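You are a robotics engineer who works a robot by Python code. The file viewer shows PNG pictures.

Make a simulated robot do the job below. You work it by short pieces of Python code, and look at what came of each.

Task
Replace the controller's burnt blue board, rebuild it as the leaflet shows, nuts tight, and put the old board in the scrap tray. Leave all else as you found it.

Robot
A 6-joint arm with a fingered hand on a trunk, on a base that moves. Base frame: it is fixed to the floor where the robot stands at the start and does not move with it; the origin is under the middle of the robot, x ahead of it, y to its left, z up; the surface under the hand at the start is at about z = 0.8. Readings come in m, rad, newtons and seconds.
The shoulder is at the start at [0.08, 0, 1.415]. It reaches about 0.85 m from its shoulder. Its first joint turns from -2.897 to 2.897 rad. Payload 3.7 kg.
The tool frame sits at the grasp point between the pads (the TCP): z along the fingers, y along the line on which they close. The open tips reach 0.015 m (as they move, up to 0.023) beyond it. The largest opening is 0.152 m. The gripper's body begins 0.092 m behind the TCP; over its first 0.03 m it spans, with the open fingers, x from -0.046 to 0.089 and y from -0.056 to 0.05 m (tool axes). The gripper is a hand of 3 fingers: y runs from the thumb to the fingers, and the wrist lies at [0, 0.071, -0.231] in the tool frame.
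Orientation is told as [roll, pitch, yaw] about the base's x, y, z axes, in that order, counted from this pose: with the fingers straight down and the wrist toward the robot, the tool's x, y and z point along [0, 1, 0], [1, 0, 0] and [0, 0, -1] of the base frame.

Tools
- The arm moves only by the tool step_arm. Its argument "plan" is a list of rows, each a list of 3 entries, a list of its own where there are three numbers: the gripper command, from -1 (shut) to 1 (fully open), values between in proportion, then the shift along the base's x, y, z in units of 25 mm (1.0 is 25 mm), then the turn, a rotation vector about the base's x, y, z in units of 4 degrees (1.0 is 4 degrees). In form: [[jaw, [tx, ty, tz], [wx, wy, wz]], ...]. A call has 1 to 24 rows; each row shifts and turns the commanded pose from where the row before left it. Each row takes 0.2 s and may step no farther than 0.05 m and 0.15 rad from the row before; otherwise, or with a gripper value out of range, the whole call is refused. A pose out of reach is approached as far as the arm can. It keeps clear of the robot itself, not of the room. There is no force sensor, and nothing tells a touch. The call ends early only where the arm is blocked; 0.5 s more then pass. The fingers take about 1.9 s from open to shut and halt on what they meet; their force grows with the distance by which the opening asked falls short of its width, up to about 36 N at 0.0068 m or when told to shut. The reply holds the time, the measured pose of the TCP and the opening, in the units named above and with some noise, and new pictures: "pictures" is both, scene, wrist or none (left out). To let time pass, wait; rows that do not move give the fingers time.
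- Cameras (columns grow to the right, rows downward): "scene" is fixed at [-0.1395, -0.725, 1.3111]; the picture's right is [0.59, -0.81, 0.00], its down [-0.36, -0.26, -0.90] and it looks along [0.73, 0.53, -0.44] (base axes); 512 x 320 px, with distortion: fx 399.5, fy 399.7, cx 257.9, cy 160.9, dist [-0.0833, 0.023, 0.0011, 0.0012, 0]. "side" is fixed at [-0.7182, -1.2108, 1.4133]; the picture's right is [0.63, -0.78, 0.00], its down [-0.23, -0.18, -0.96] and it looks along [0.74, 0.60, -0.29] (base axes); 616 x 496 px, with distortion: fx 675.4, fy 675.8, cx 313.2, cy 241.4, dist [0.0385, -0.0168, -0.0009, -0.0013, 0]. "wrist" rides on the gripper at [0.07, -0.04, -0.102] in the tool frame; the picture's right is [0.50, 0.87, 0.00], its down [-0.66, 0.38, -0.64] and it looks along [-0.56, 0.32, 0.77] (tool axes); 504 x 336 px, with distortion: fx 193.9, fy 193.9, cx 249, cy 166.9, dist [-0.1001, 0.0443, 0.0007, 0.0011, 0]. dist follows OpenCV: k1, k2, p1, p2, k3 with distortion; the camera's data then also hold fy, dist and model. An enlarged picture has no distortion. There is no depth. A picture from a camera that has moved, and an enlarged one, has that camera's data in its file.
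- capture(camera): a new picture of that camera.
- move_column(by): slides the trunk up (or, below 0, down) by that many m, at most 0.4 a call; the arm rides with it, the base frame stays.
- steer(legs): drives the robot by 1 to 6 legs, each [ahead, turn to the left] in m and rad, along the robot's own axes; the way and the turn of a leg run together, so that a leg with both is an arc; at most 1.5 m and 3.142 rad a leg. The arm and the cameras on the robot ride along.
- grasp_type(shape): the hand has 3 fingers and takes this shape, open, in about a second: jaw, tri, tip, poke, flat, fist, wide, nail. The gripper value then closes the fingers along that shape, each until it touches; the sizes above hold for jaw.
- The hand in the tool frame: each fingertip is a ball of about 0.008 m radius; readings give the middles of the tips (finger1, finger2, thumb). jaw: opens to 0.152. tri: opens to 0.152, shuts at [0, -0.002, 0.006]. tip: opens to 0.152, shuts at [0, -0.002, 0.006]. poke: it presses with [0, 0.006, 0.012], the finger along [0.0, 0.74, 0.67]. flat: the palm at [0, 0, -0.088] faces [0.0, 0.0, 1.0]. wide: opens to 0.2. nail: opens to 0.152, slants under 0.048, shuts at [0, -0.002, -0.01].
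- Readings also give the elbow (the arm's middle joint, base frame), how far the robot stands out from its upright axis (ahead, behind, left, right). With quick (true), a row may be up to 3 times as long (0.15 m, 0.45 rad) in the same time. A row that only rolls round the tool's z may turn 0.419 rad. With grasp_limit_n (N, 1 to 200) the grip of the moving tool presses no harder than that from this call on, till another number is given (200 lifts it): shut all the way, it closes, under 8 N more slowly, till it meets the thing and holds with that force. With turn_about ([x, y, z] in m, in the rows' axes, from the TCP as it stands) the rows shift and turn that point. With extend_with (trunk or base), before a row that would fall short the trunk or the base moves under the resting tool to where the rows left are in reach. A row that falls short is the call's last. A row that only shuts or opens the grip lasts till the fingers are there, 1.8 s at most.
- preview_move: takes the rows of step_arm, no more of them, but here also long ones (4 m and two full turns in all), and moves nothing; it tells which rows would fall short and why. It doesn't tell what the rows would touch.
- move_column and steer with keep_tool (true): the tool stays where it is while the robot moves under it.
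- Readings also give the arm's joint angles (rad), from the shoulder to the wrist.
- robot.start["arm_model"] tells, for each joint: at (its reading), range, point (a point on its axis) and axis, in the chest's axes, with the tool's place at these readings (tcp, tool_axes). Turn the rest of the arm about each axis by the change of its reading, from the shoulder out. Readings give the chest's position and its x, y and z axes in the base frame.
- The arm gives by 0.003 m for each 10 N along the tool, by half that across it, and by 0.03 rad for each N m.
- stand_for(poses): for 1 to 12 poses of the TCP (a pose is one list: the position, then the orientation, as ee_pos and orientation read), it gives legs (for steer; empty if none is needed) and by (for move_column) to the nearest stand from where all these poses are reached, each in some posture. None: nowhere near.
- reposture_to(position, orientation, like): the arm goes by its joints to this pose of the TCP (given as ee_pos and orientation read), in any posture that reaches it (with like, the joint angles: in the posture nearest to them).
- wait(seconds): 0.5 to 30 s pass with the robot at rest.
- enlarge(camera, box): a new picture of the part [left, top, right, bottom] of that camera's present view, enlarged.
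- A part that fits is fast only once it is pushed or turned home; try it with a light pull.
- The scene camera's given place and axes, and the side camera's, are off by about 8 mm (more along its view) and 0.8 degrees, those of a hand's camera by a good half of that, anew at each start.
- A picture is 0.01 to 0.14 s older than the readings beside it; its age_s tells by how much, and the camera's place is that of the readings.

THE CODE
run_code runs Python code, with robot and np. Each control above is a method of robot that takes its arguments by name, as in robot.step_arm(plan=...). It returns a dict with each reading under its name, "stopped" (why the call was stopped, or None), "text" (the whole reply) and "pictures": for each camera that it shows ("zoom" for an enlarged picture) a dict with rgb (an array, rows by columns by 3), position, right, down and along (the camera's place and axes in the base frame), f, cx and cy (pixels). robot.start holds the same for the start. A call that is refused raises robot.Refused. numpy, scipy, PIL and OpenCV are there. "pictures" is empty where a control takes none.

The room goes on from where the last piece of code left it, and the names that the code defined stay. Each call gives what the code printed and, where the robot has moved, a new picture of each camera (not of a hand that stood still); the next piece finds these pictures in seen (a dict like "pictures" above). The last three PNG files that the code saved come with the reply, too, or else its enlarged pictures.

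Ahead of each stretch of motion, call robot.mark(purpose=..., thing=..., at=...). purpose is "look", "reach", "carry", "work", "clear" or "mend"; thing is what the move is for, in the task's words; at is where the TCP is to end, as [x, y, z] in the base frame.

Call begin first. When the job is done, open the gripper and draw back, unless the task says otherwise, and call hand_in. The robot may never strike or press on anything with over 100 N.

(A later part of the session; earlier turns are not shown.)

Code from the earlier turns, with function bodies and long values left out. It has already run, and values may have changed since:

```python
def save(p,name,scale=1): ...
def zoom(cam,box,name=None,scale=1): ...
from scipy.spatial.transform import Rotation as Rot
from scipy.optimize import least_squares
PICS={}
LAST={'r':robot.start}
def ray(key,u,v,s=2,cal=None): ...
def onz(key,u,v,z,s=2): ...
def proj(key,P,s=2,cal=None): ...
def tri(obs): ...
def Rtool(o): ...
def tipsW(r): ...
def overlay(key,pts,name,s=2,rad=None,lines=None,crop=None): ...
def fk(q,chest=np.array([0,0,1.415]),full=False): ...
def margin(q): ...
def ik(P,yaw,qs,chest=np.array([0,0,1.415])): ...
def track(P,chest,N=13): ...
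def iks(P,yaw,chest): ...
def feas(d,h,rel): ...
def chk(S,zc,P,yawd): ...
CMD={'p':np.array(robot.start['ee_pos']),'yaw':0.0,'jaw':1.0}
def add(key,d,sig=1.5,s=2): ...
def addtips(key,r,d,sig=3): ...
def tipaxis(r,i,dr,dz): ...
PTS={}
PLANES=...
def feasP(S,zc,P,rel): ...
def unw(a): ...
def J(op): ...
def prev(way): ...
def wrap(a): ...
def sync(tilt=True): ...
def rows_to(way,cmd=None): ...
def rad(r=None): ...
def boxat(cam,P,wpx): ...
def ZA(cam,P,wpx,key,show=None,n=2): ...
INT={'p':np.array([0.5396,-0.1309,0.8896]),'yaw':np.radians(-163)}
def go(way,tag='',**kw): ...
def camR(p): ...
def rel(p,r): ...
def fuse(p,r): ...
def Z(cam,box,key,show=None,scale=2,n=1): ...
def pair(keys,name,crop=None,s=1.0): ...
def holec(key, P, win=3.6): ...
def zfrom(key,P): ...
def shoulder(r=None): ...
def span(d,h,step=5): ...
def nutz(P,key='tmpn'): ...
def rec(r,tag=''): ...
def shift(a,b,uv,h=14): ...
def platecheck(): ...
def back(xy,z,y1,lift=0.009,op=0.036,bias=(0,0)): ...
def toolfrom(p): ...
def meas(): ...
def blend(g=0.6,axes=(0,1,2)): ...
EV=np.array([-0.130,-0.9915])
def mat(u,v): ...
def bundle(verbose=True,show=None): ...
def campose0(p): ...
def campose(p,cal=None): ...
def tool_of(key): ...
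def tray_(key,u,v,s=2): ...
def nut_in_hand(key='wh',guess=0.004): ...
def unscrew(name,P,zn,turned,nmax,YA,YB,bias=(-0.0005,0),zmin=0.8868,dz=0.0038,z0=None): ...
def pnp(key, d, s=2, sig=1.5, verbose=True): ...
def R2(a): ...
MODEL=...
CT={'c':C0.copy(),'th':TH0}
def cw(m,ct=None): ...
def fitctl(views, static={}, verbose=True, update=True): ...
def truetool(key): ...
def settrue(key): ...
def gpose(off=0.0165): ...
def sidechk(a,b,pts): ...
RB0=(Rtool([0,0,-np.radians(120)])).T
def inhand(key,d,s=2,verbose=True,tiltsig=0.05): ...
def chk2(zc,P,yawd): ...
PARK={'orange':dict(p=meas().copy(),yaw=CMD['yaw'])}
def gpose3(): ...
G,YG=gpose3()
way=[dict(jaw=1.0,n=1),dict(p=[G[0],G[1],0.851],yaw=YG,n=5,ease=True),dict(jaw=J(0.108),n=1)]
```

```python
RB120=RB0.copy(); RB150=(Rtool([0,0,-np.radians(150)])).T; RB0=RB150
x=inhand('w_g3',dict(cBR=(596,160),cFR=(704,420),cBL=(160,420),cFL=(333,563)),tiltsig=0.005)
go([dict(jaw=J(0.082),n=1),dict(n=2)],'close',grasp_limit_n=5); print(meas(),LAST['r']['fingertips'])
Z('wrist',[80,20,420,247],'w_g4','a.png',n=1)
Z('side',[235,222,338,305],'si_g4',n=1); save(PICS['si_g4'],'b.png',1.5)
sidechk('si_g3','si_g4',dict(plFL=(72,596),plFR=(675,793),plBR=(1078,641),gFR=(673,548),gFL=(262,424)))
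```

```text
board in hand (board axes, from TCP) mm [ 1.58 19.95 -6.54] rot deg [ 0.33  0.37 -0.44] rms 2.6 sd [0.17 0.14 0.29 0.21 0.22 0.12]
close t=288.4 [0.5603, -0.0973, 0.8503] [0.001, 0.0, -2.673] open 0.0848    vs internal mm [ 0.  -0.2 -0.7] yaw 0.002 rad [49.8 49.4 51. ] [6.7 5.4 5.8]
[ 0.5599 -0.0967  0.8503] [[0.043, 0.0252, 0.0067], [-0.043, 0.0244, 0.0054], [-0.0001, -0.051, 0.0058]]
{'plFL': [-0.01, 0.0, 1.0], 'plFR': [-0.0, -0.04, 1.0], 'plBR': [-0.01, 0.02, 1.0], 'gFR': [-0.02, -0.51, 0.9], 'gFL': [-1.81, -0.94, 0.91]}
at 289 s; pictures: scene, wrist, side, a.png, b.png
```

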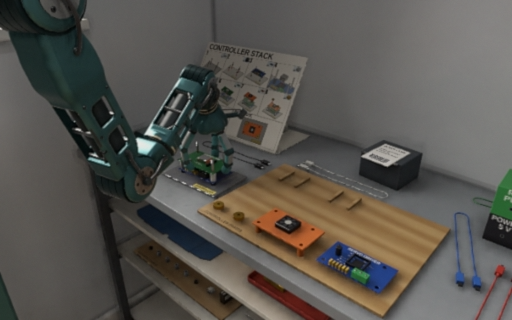

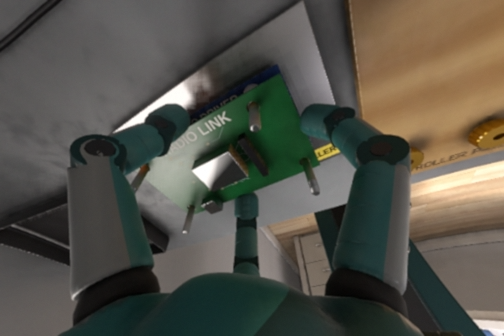

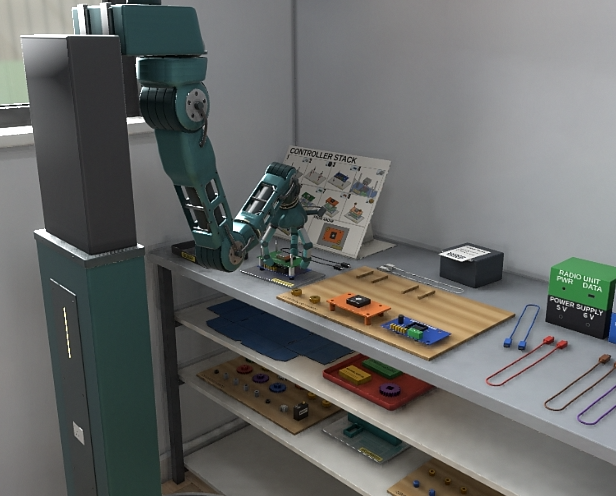

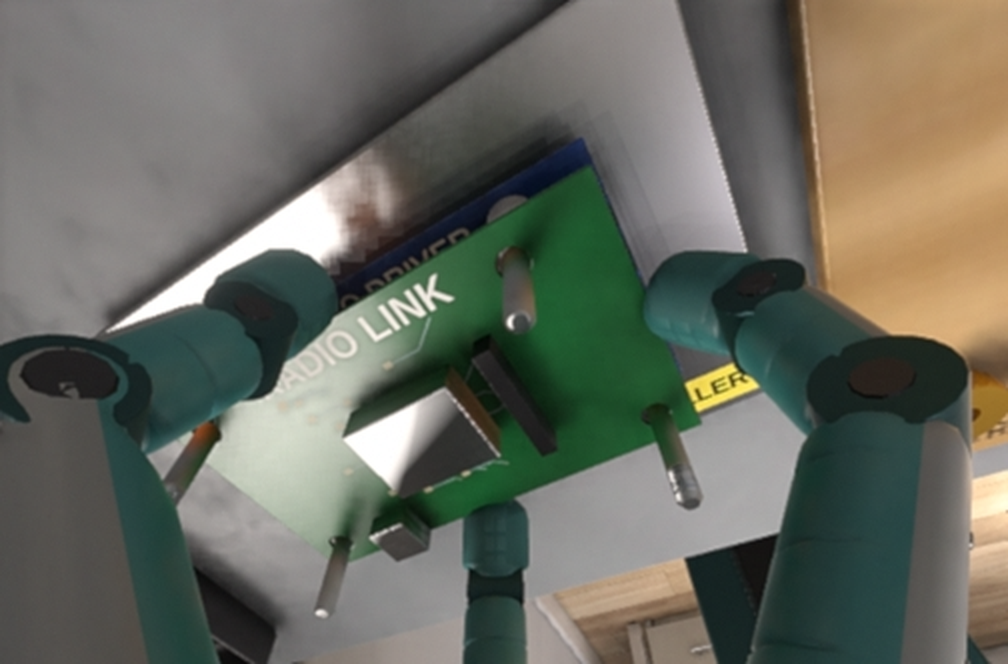

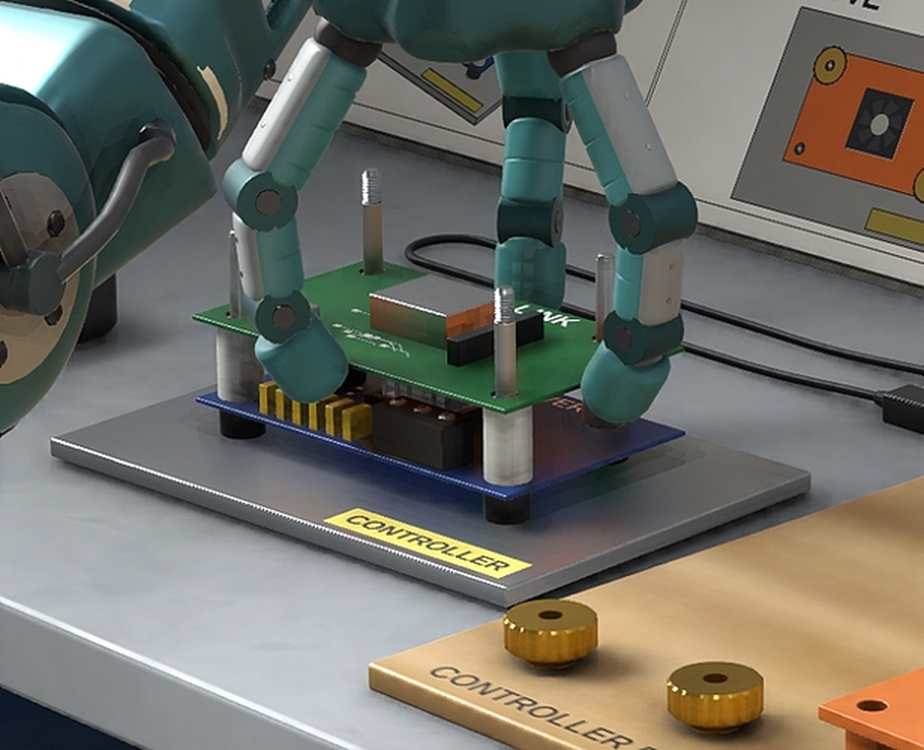

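```python
RS2=np.array([0.646,-0.4365]); RS1=np.array([0.668,-0.287])
robot.mark(purpose='carry',thing='the green board off the posts to a rest on the mat',at=[RS2[0]-0.003,RS2[1]-0.02,0.823])
go([dict(dp=[0,0,0.003],n=1),dict(dp=[0,0,0.010],n=2)],'lift'); print(meas())
Z('wrist',[80,20,420,247],'w_g5',n=1)
Z('side',[235,222,338,305],'si_g5',n=1); pair(['si_g5','w_g5'],'a.png',s=1.2)
sidechk('w_g4','w_g5',dict(txt=(420,300),box=(402,535),bar=(545,435),cFR=(694,420)))
```

```text
lift t=289.4 [0.5606, -0.0982, 0.8625] [0.001, 0.002, -2.673] open 0.0847    vs internal mm [ 0.3 -1.1 -1.5] yaw 0.002 rad [49.8 49.4 52.1] [6.7 5.4 6.2]
[ 0.5604 -0.0976  0.8631]
{'txt': [-0.32, -0.04, 0.97], 'box': [-0.4, -0.31, 0.92], 'bar': [-0.75, -0.09, 0.97], 'cFR': [-0.2, 0.79, 0.85]}
at 289 s; pictures: scene, wrist, side, a.png
```

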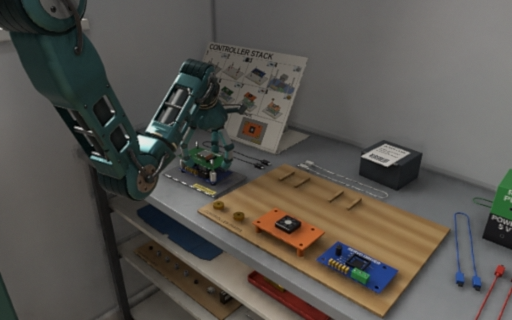

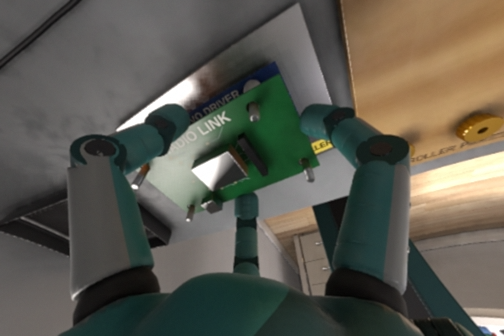

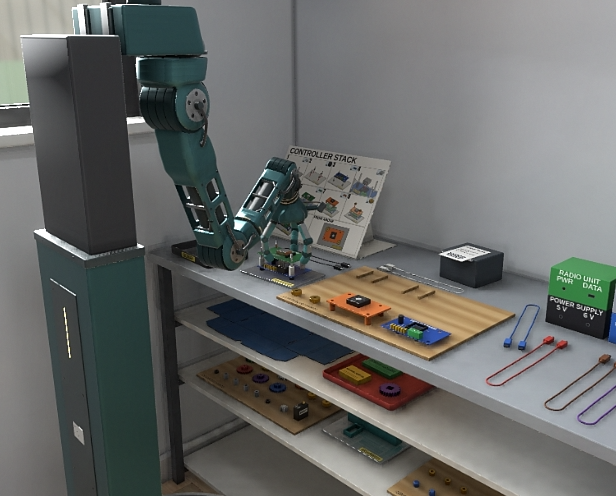

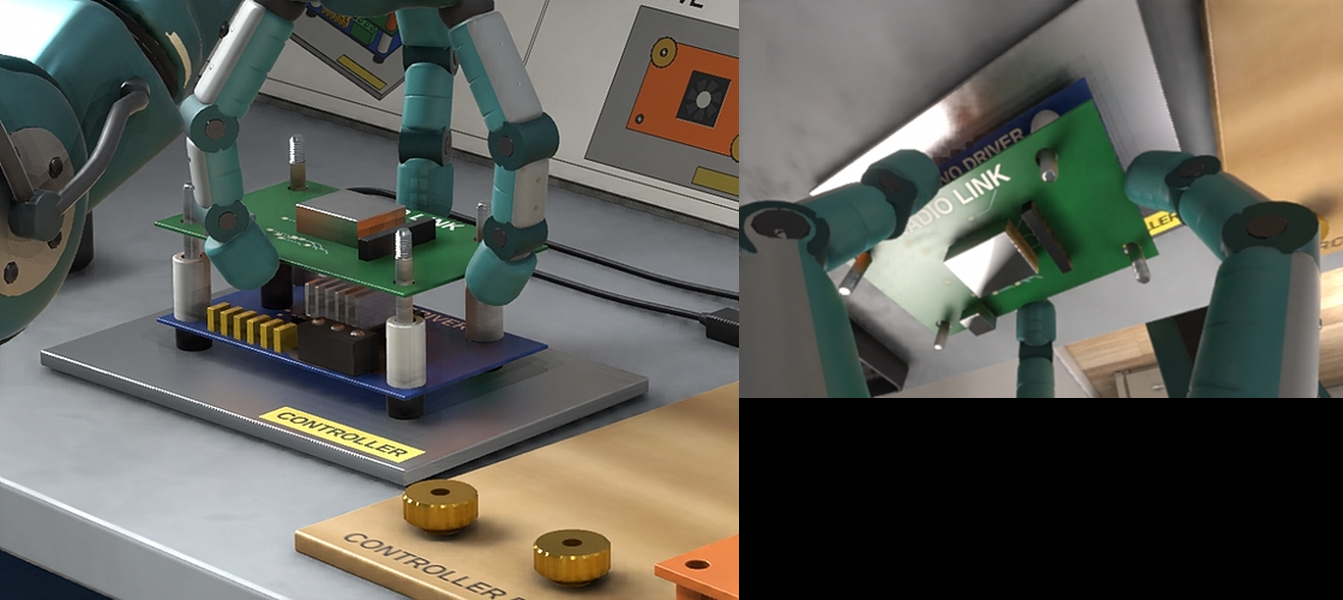

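```python
go([dict(z=0.888,n=4)],'lift'); print(meas())
Z('wrist',[100,40,360,213],'w_g6','a.png',n=2); Z('side',[235,222,338,305],'si_g6',n=2)
YM3=np.radians(-157.5); GR2=RS2+0.020*EV
way=[dict(z=0.903,n=1),dict(p=[0.585,-0.20,0.907],n=4),dict(p=[0.63,-0.39,0.885],yaw=YM3,n=6),dict(p=[GR2[0],GR2[1],0.855],n=3),dict(z=0.832,n=3)]
prev(way); go(way,'carry'); print(meas())
Z('wrist',[100,40,360,213],'w_g7','b.png',n=2); ZA('side',np.r_[RS2,0.82],90,'si_g7',n=1); save(PICS['si_g7'],'c.png',1.5)
```

```text
lift t=291.0 [0.561, -0.0975, 0.8864] [0.001, 0.0, -2.673] open 0.0842    vs internal mm [ 0.7 -0.4 -1.6] yaw 0.002 rad [48.9 49.4 52.1] [5.9 5.4 6.2]
[ 0.5597 -0.0976  0.8869]
17 every row is in reach
fingertips at the last pose, as now bent (base frame): [[0.638, -0.504, 0.825], [0.604, -0.425, 0.825], [0.692, -0.436, 0.825]]
carry t=295.0 [0.6438, -0.4566, 0.8317] [-0.001, -0.004, -2.746] open 0.084    vs internal mm [ 0.4 -0.3 -0.3] yaw 0.003 rad [48.9 49.4 51.1] [5.9 5.4 5.5]
[ 0.6436 -0.4567  0.8315]
at 295 s; pictures: scene, wrist, side, a.png, b.png, c.png
```

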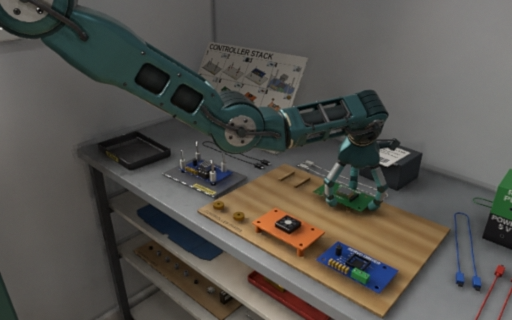

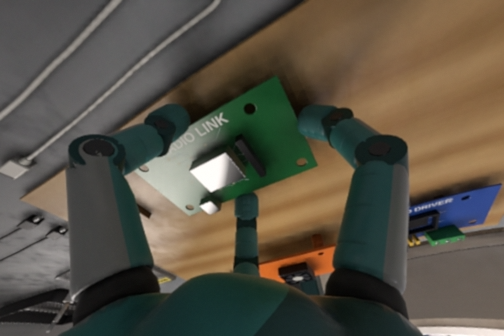

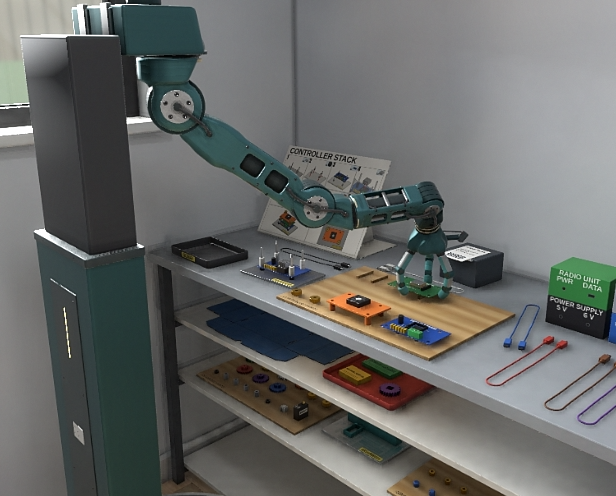

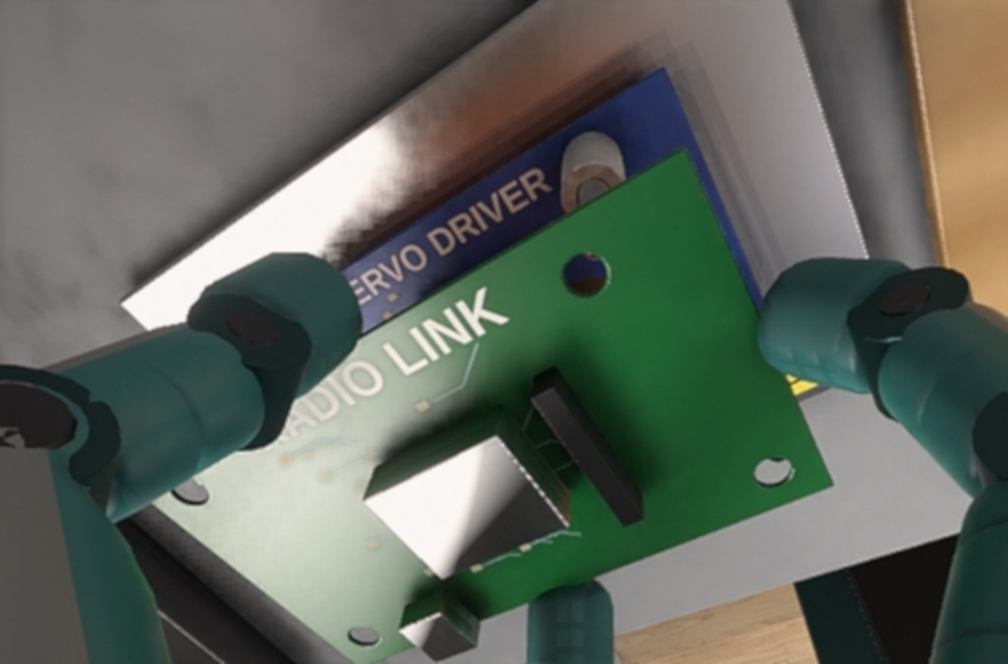

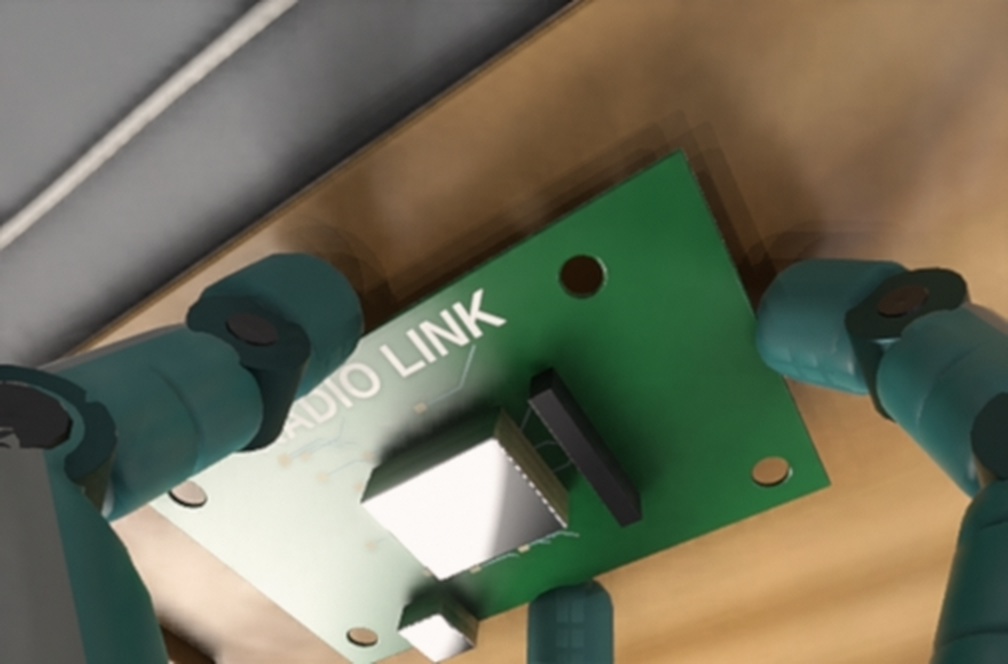

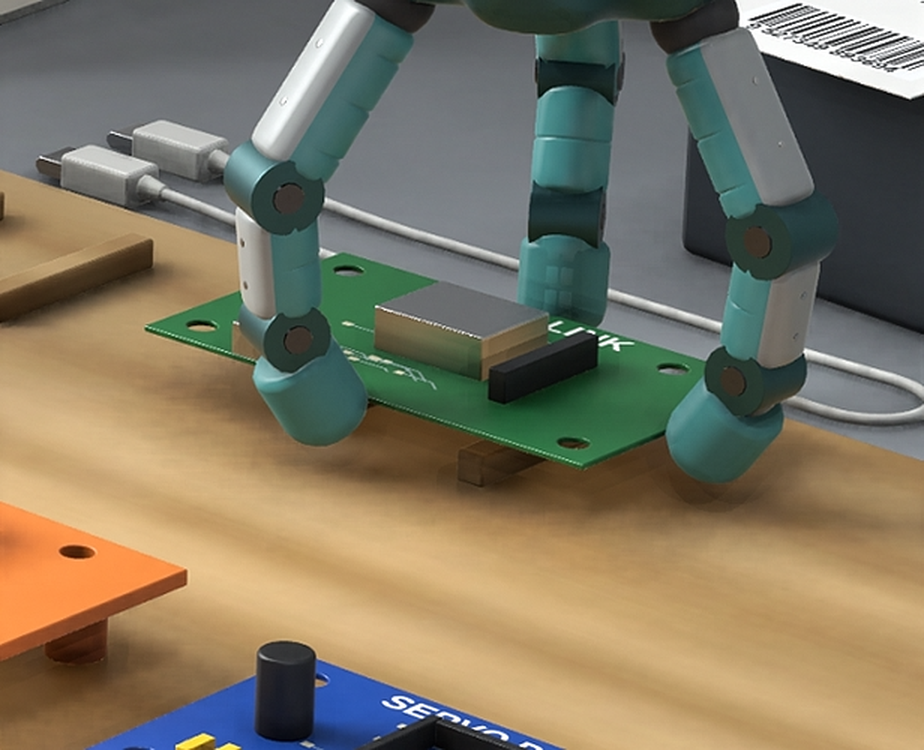

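```python
x=inhand('w_g6',dict(hBR=(586,274),hFR=(773,471),hFL=(364,636),hBL=(190,490),cBR=(687,149),cFR=(833,484)))
x=inhand('w_g7',dict(hBR=(582,275),hFR=(771,471),hFL=(362,636),hBL=(187,492),cBR=(683,151),cFR=(830,484)))
blend(0.7)
go([dict(z=0.817-x[2]-0.0003,n=3),dict(n=1)],'down'); print(meas())
Z('wrist',[100,40,360,213],'w_g8',n=1); sidechk('w_g7','w_g8',dict(hBR=(582,275),hFR=(771,471),hFL=(362,630)))
ZA('side',np.r_[RS2,0.82],90,'si_g8',n=1); save(PICS['si_g8'],'c.png',1.5)
```

```text
board in hand (board axes, from TCP) mm [ 1.19 22.31 -6.32] rot deg [-0.05  0.92 -0.36] rms 0.5 sd [0.15 0.09 0.23 0.21 0.31 0.1 ]
board in hand (board axes, from TCP) mm [ 1.38 22.85 -6.12] rot deg [-0.11  0.44 -0.28] rms 0.7 sd [0.15 0.1  0.24 0.21 0.31 0.1 ]
down t=296.3 [0.6443, -0.456, 0.8232] [-0.003, -0.006, -2.746] open 0.084    vs internal mm [0.8 0.6 0.4] yaw 0.001 rad [48.9 49.4 51.1] [5.9 5.4 5.5]
[ 0.6433 -0.4563  0.8234]
{'hBR': [0.03, 0.35, 0.99], 'hFR': [0.26, 0.3, 0.78], 'hFL': [0.23, 0.58, 0.96]}
at 296 s; pictures: scene, wrist, side, c.png
```

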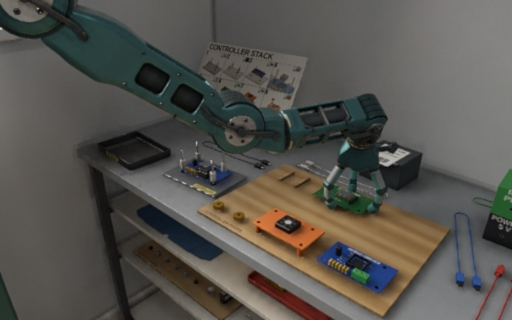

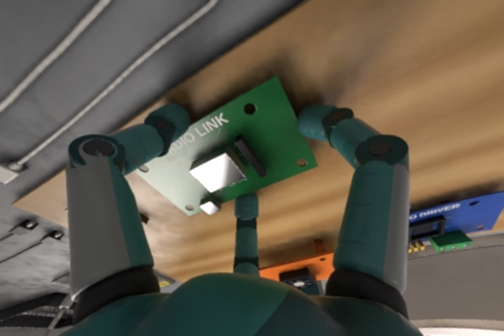

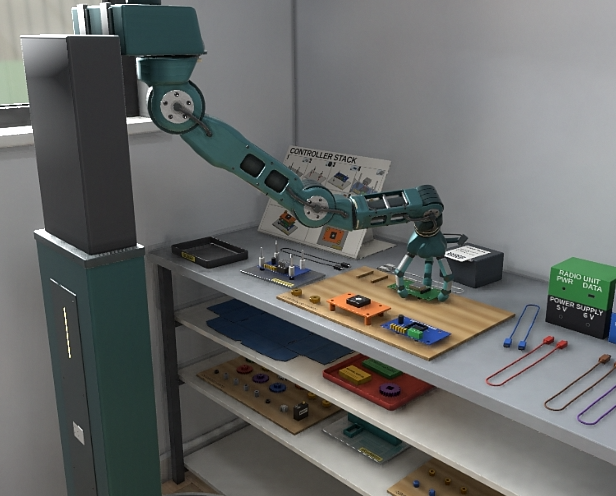

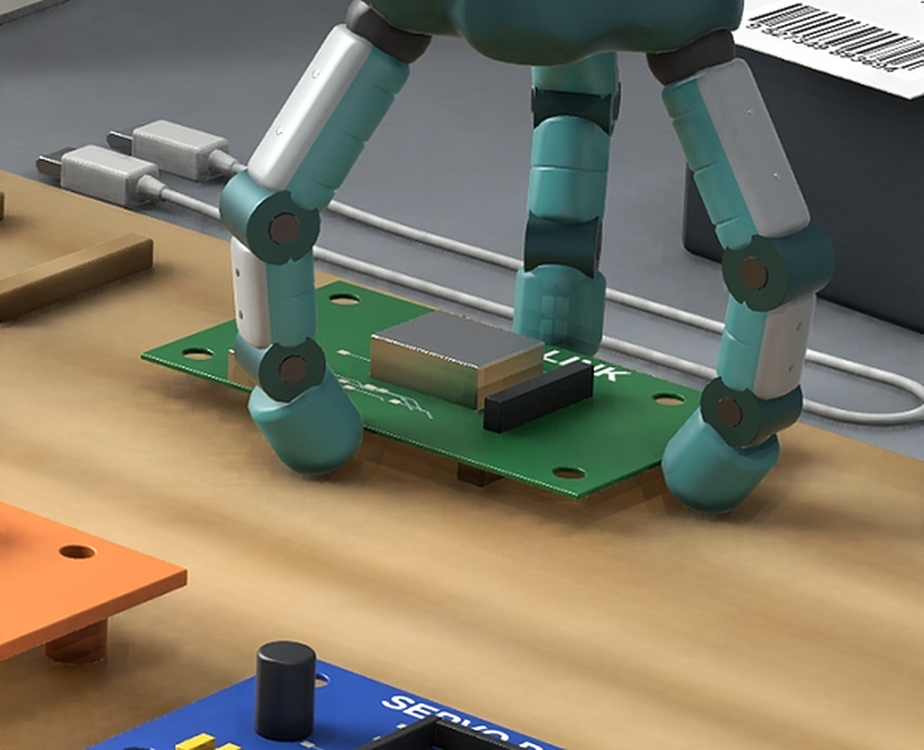

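```python
robot.mark(purpose='clear',thing='the green board',at=[GR2[0],GR2[1],0.87])
go([dict(jaw=J(0.110),n=1)],'open'); PARK['green']=dict(p=meas().copy(),yaw=CMD['yaw'])
Z('wrist',[100,40,360,213],'w_g9',n=1); sidechk('w_g8','w_g9',dict(hBR=(582,275),hFR=(771,471),hFL=(362,630)))
PF=cw('pFR')
robot.mark(purpose='reach',thing='the front right white spacer',at=[PF[0],PF[1],0.8455])
way=[dict(dp=[0,0,0.015],n=1),dict(dp=[-0.003,0.008,0.03],n=1),dict(p=[0.61,-0.36,0.90],jaw=J(0.030),n=3),dict(p=[PF[0],PF[1],0.905],yaw=CT['th']-np.radians(150),n=8,ease=True)]
prev(way); go(way,'above spacer'); print(meas())
Z('wrist',[90,20,350,193],'w_s0','a.png',n=2)
Z('side',[235,222,338,305],'si_s0','b.png',n=2)
```

```text
open t=298.0 [0.644, -0.4568, 0.8221] [0.0, -0.002, -2.748] open 0.1172    vs internal mm [ 0.5 -0.2 -0.7] yaw -0.001 rad [67.1 68.3 64.2] [5.5 5.8 5.9]
{'hBR': [-1.91, -1.41, 0.99], 'hFR': [-1.06, -1.83, 0.78], 'hFL': [-1.44, 0.32, 0.97]}
13 every row is in reach
fingertips at the last pose, as now bent (base frame): [[0.526, -0.197, 0.898], [0.472, -0.092, 0.898], [0.588, -0.101, 0.898]]
above spacer t=301.0 [0.5297, -0.1282, 0.9016] [0.005, -0.001, -2.676] open 0.0302    vs internal mm [-0.8  2.1 -3.4] yaw -0.001 rad [22.7 23.4 23.5] [5.4 5.8 5.8]
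[ 0.5294 -0.1276  0.9024]
at 301 s; pictures: scene, wrist, side, a.png, b.png
```

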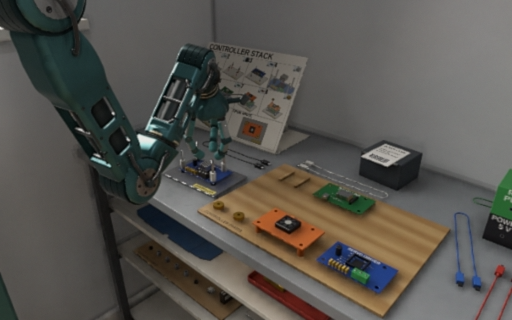

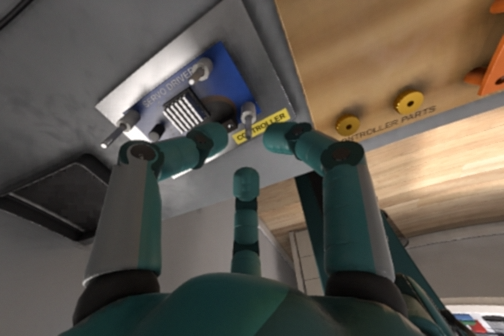

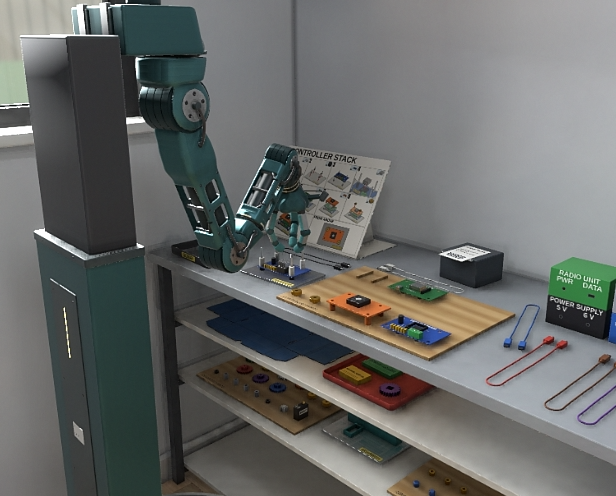

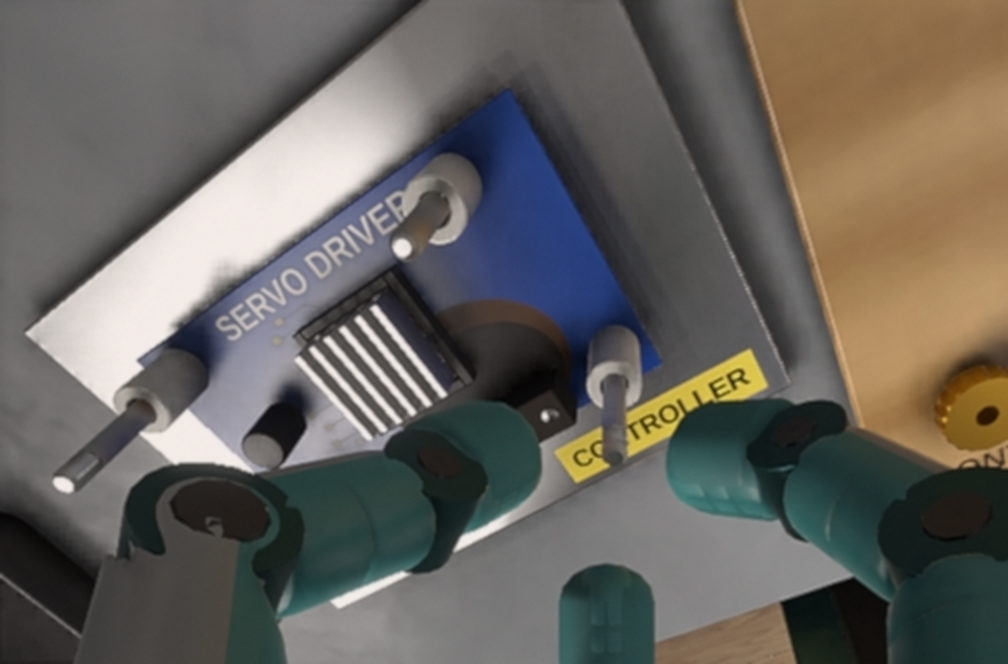

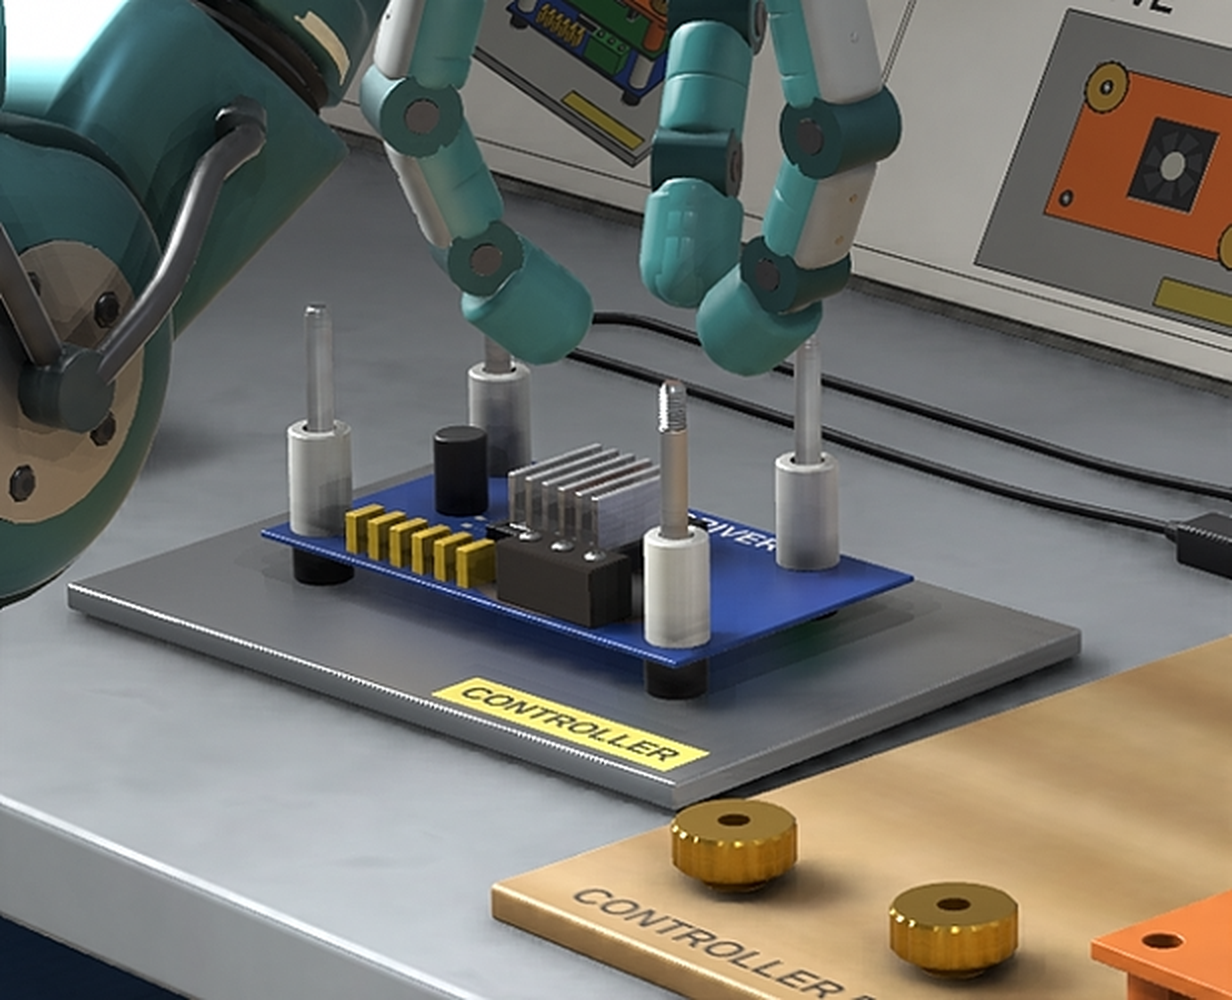

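```python
add('si_s0',dict(qFL=(315,307),qFR=(671,382),qplFL=(68,586),qplFR=(675,785),qplBR=(1081,633),qlab1=(708,753),cap=(459,433),hsFL=(511,469),hsFR=(595,496),hsBL=(598,446),qbBR=(914,576),qbFR=(676,661),nut1=(733,820),matFL=(492,885)))
add('si_g0',dict(qBL=(493,228),qBR=(806,337)))
add('w_s0',dict(qBL=(64,485),qBR=(403,248),qFR=(614,459),qplBL=(26,334),qplFL=(337,607),qplFR=(787,386),qlab1=(753,349),cap=(262,451),hsFL=(370,440),hsFR=(450,394),hsBL=(295,359),hsBR=(375,302),qbBR=(511,89),qbFR=(661,362),nut1=(988,415)))
add('w_g0',dict(qplBL=(188,86),qplFL=(286,416),qplFR=(718,416),qBL=(277,288),qBR=(664,279),qFL=(324,441),qFR=(679,453),matFL=(711,515),nut1=(813,488)))
add('w_g1',dict(qplBL=(137,93),qplBR=(853,96),qBL=(216,360),qBR=(693,344),qFL=(292,496),qFR=(699,516)))
add('w_g3',dict(qBR=(524,320),qFL=(324,612),qFR=(694,501),qlab1=(758,353)))
for n,m in dict(qFL='pFL',qFR='pFR',qBL='pBL',qBR='pBR',qplFL='plFL',qplFR='plFR',qplBL='plBL',qplBR='plBR',qlab1='lab1').items(): PTS[n]=cw(m)
PLANES+=[['qplFL','qplFR','qplBL','qplBR','plFR'],['qFR','qBL','pFR'],['qFL','qBR'],['hsFL','hsFR','hsBL'],['qbBR','qbFR','bBR']]
bundle(show=['q','cap','hs','nut1','matFL'])
def toctl(P): return np.r_[R2(-CT['th'])@(P[:2]-CT['c']),P[2]]*1000
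for n in['qFL','qFR','qBL','qBR','qplFL','qplFR','qplBL','qplBR','cap','hsFL','hsFR','hsBL']: print(n,np.round(toctl(PTS[n]),1))
print('hsBR',toctl(onz('w_s0',375,302,PTS['hsFL'][2])))
print(truetool('w_s0'))
```

```text
cost 64.7 n 265
scene [ 2.2 -2.4  6.4 -1.4 20.9  6. ] sd [1.5 1.7 2.1 1.8 1.7 1.7]
side [-1.4  1.7  6.2 -0.2  4.8  5.3] sd [2.5 2.1 3.9 1.3 1.5 1.3]
wrist [ 1.6  1.4 -7.  -0.6 -0.2  1.5] sd [0.6 0.9 0.9 1.8 2.1 1.7]
si_n1 rms 1.8 [('matFL', [-1.3, -3.6])]
si_s0 rms 1.0 [('hsBL', [-0.3, -3.3])]
cap [ 0.5669 -0.0352  0.8374] [0.7 0.7 1.3]
hsBL [ 0.5801 -0.0651  0.8378] [0.6 0.7 1.2]
hsFL [ 0.5528 -0.0634  0.838 ] [0.6 0.7 1.2]
hsFR [ 0.5504 -0.0908  0.838 ] [0.7 0.7 1.2]
matFL [ 0.4201 -0.1757  0.8076] [0.6 0.6 1.2]
nut1 [ 0.4522 -0.2127  0.821 ] [0.6 0.5 1.2]
qBL [ 0.5928 -0.0235  0.8775] [0.6 0.7 1.2]
qBR [ 0.5869 -0.1207  0.8719] [0.5 0.5 1.2]
qFL [ 0.5371 -0.0198  0.8717] [0.7 0.7 1.2]
qFR [ 0.5304 -0.1302  0.8776] [0.6 0.5 1.2]
qbBR [ 0.5944 -0.1448  0.8194] [0.6 0.6 1.2]
qbFR [ 0.5199 -0.1395  0.8194] [0.6 0.6 1.2]
qlab1 [ 0.5038 -0.1622  0.8084] [0.6 0.6 1.2]
qplBL [0.6263 0.014  0.8074] [0.7 0.8 1.2]
qplBR [ 0.615  -0.1752  0.8073] [0.6 0.6 1.2]
qplFL [0.4983 0.022  0.8075] [0.7 0.8 1.2]
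qplFR [ 0.4869 -0.1669  0.8075] [0.6 0.6 1.2]
qFL [-27.5  55.8 871.7]
qFR [-28.  -54.8 877.6]
qBL [ 28.3  55.3 877.5]
qBR [ 27.9 -42.1 871.9]
qplFL [-68.6  95.4 807.5]
qplFR [-69.3 -93.9 807.5]
qplBL [ 59.6  94.6 807.4]
qplBR [ 59.  -94.9 807.3]
cap [  3.1  42.2 837.4]
hsFL [ -9.4  13.1 838. ]
hsFR [-10.2 -14.3 838. ]
hsBL [ 17.9  13.  837.8]
hsBR [ 18.6192 -14.6823 838.0324]
(array([ 0.5289, -0.128 ,  0.9021]), array([ 0.0053, -0.001 , -2.6767]))
at 301 s; pictures: none, as the robot has not moved
```

```python
MODEL.update(pFL=np.array([-.028,.055,.8718]),pFR=np.array([-.028,-.055,.8776]),pBL=np.array([.028,.055,.8776]),pBR=np.array([.028,-.042,.8718]))
qs={'pFL':'qFL','pFR':'qFR','pBL':'qBL','pBR':'qBR'}
s=least_squares(lambda x:np.concatenate([cw(m,{'c':x[:2],'th':x[2]})[:2]-PTS[q][:2] for m,q in qs.items()])*1000,np.r_[CT['c'],CT['th']]); CT.update(c=s.x[:2],th=s.x[2]); print(CT,np.degrees(CT['th']),s.fun)
for m,q in dict(plFL='qplFL',plFR='qplFR',plBL='qplBL',plBR='qplBR',lab1='qlab1').items(): MODEL[m]=toctl(PTS[q])/1000
settrue('w_s0'); CMD['tilt']=Rot.from_euler('z',CMD['yaw']).apply([0.005,-0.001,0])[:2]
PF=cw('pFR')
go([dict(p=[PF[0],PF[1],0.885],n=2),dict(z=0.845,n=4),dict(n=1)],'down'); print(meas())
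Z('wrist',[190,100,310,180],'w_s1',n=1)
go([dict(jaw=-1,n=1),dict(n=1)],'close',grasp_limit_n=4); print(meas(),LAST['r']['fingertips'])
Z('wrist',[190,100,310,180],'w_s2',n=1); ZA('side',np.r_[PF[:2],0.845],60,'si_s2',n=2); pair(['w_s1','w_s2'],'a.png',s=1.2); overlay('si_s2',tipsW(LAST['r']),'b.png',s=1.5,rad=0.008)
```

```text
{'c': array([ 0.5616, -0.0768]), 'th': np.float64(-0.06136183619661026)} -3.515774237238855 [-0.089  -0.362  -0.1025  0.2294  0.1278 -0.1085  0.0637  0.2411]
down t=302.9 [0.5323, -0.1327, 0.8458] [-0.006, -0.001, -2.677] open 0.0302    vs internal mm [ 2.  -2.7  0.8] yaw -0.000 rad [22.7 23.4 23.5] [5.4 5.8 5.8]
[ 0.5319 -0.1326  0.8462]
close t=304.6 [0.5324, -0.1325, 0.8461] [-0.006, -0.001, -2.677] open 0.0078    vs internal mm [ 2.1 -2.5  1.1] yaw -0.000 rad [12.3 15.4 12.3] [6.3 5.4 6.1]
[ 0.532  -0.1324  0.8464] [[0.0109, 0.0058, 0.0063], [-0.0138, 0.0068, 0.0054], [0.0, -0.0123, 0.0061]]
at 305 s; pictures: scene, wrist, side, a.png, b.png
```

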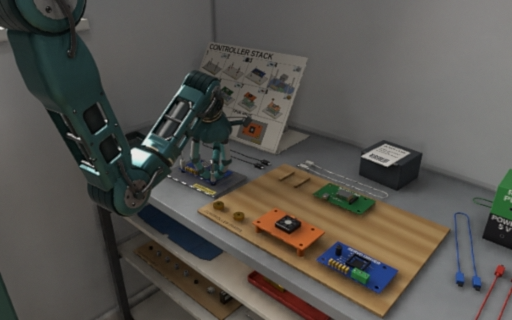

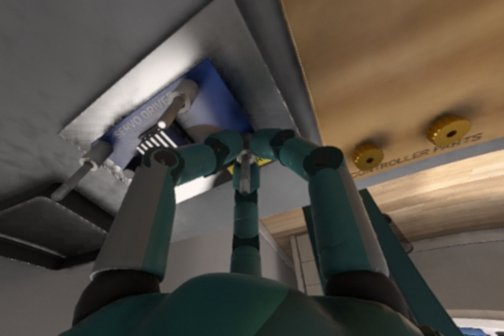

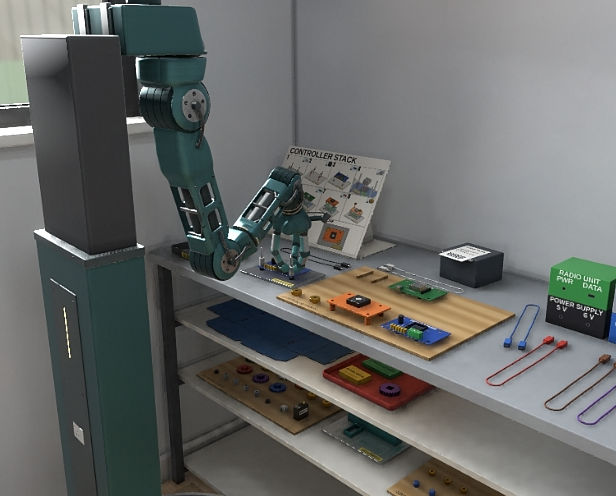

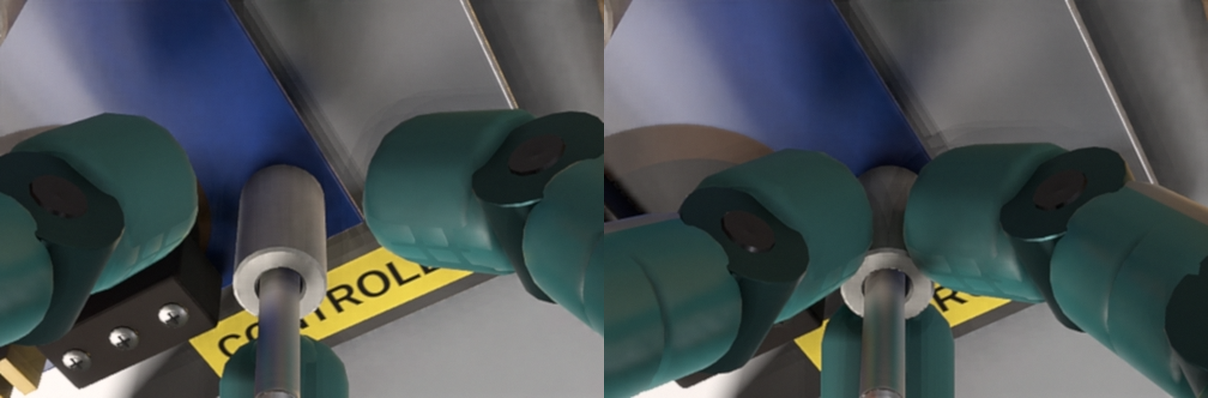

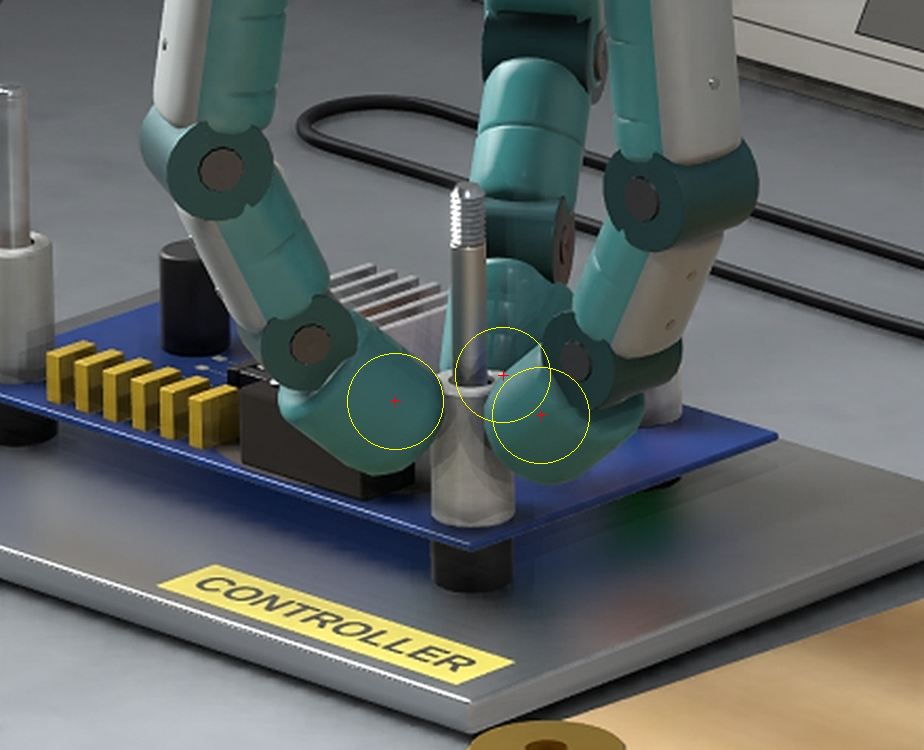

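```python
SP={'FR':mat(0.16,0.095),'BR':mat(0.16,0.03),'FL':mat(0.095,0.095),'BL':mat(0.095,0.03)}
robot.mark(purpose='carry',thing='the front right spacer to the mat',at=[*SP['FR'],0.834])
blend(1.0)
go([dict(dp=[0,0,0.004],n=1),dict(z=0.912,n=7)],'lift'); print(meas(),LAST['r']['fingertips'])
Z('wrist',[190,100,310,180],'w_s3',n=1); ZA('side',np.r_[PF[:2],0.885],60,'si_s3',n=2); pair(['si_s3','w_s3'],'a.png',s=1.2)
Z('side',[235,222,338,305],'tmp',n=2); sidechk('si_s0','tmp',dict(plFL=(72,596),plFR=(675,793),plBR=(1078,641)))
```

```text
lift t=306.8 [0.5324, -0.133, 0.912] [-0.006, -0.001, -2.677] open 0.0069    vs internal mm [ 0.4 -0.6 -0. ] yaw 0.000 rad [12.3 14.7 11.7] [6.3 7.3 5.7]
[ 0.5312 -0.1334  0.9121] [[0.0109, 0.0058, 0.0063], [-0.0129, 0.0071, 0.0073], [0.0003, -0.0117, 0.0057]]
{'plFL': [-0.02, -0.01, 0.87], 'plFR': [-0.01, -0.04, 1.0], 'plBR': [-0.0, -0.0, 1.0]}
at 307 s; pictures: scene, wrist, side, a.png
```

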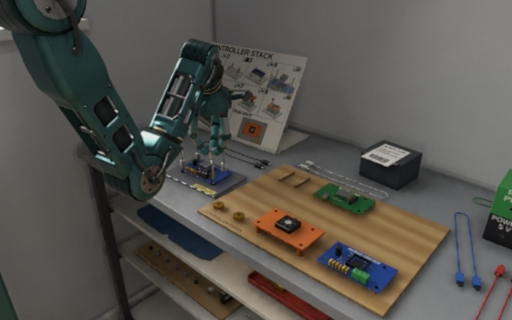

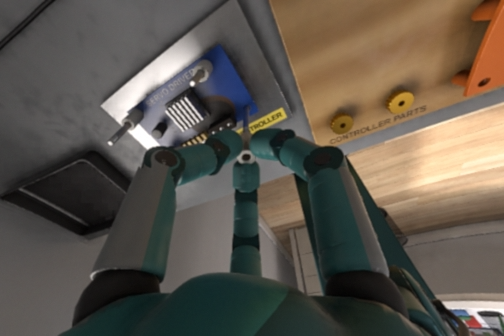

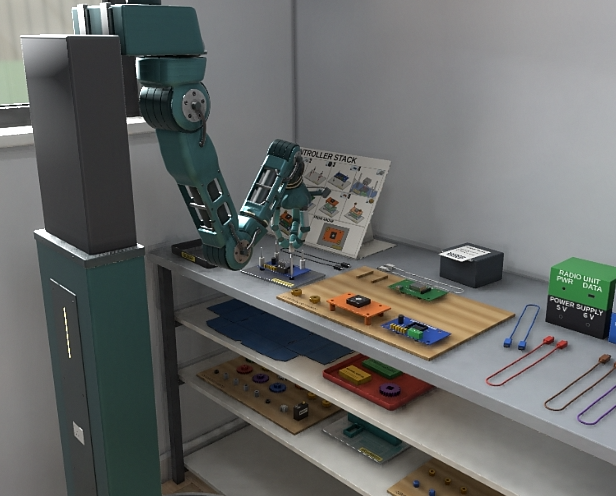

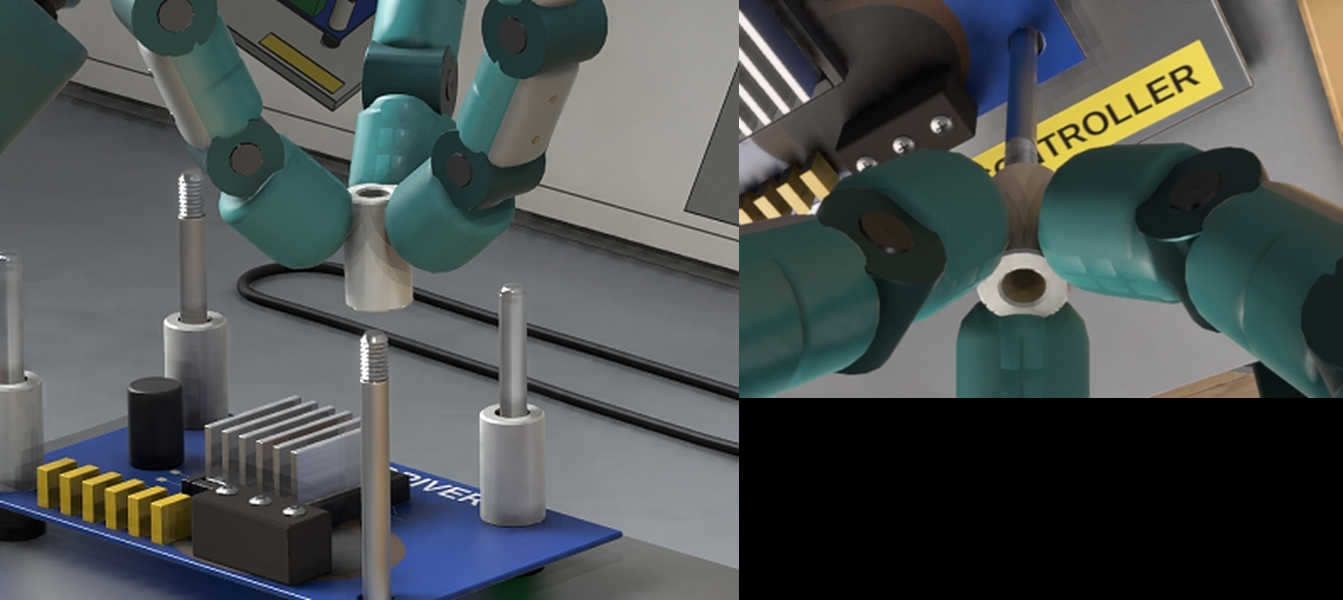

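```python
def place_spacer(xy,yaw,zdown,key):
    p0=CMD['p'].copy(); mid=p0[:2]+(np.array(xy)-p0[:2])*0.7
    way=[dict(p=[mid[0],mid[1],0.908],yaw=CMD['yaw']+(yaw-CMD['yaw'])*0.7,v=0.035),dict(p=[xy[0],xy[1],0.872],yaw=yaw,n=3),dict(z=zdown+0.008,n=3),dict(z=zdown,n=2),dict(n=1)]
    go(way,'carry'); print(meas())
    Z('wrist',[190,100,310,180],key+'w',n=1); ZA('side',np.r_[xy,0.825],60,key+'s',n=1)
CMD['tilt']=Rot.from_euler('z',CMD['yaw']).apply([-0.003,0,0])[:2]
place_spacer(SP['FR'],np.radians(-150),0.8345,'plFR')
pair(['plFRs','plFRw'],'a.png',s=1.2)
```

```text
carry t=309.9 [0.5678, -0.2883, 0.8354] [-0.001, -0.002, -2.616] open 0.0076    vs internal mm [0.1 0.3 0.9] yaw 0.002 rad [12.3 14.7 11.7] [6.3 7.3 5.7]
[ 0.5673 -0.2881  0.8362]
at 310 s; pictures: scene, wrist, side, a.png
```

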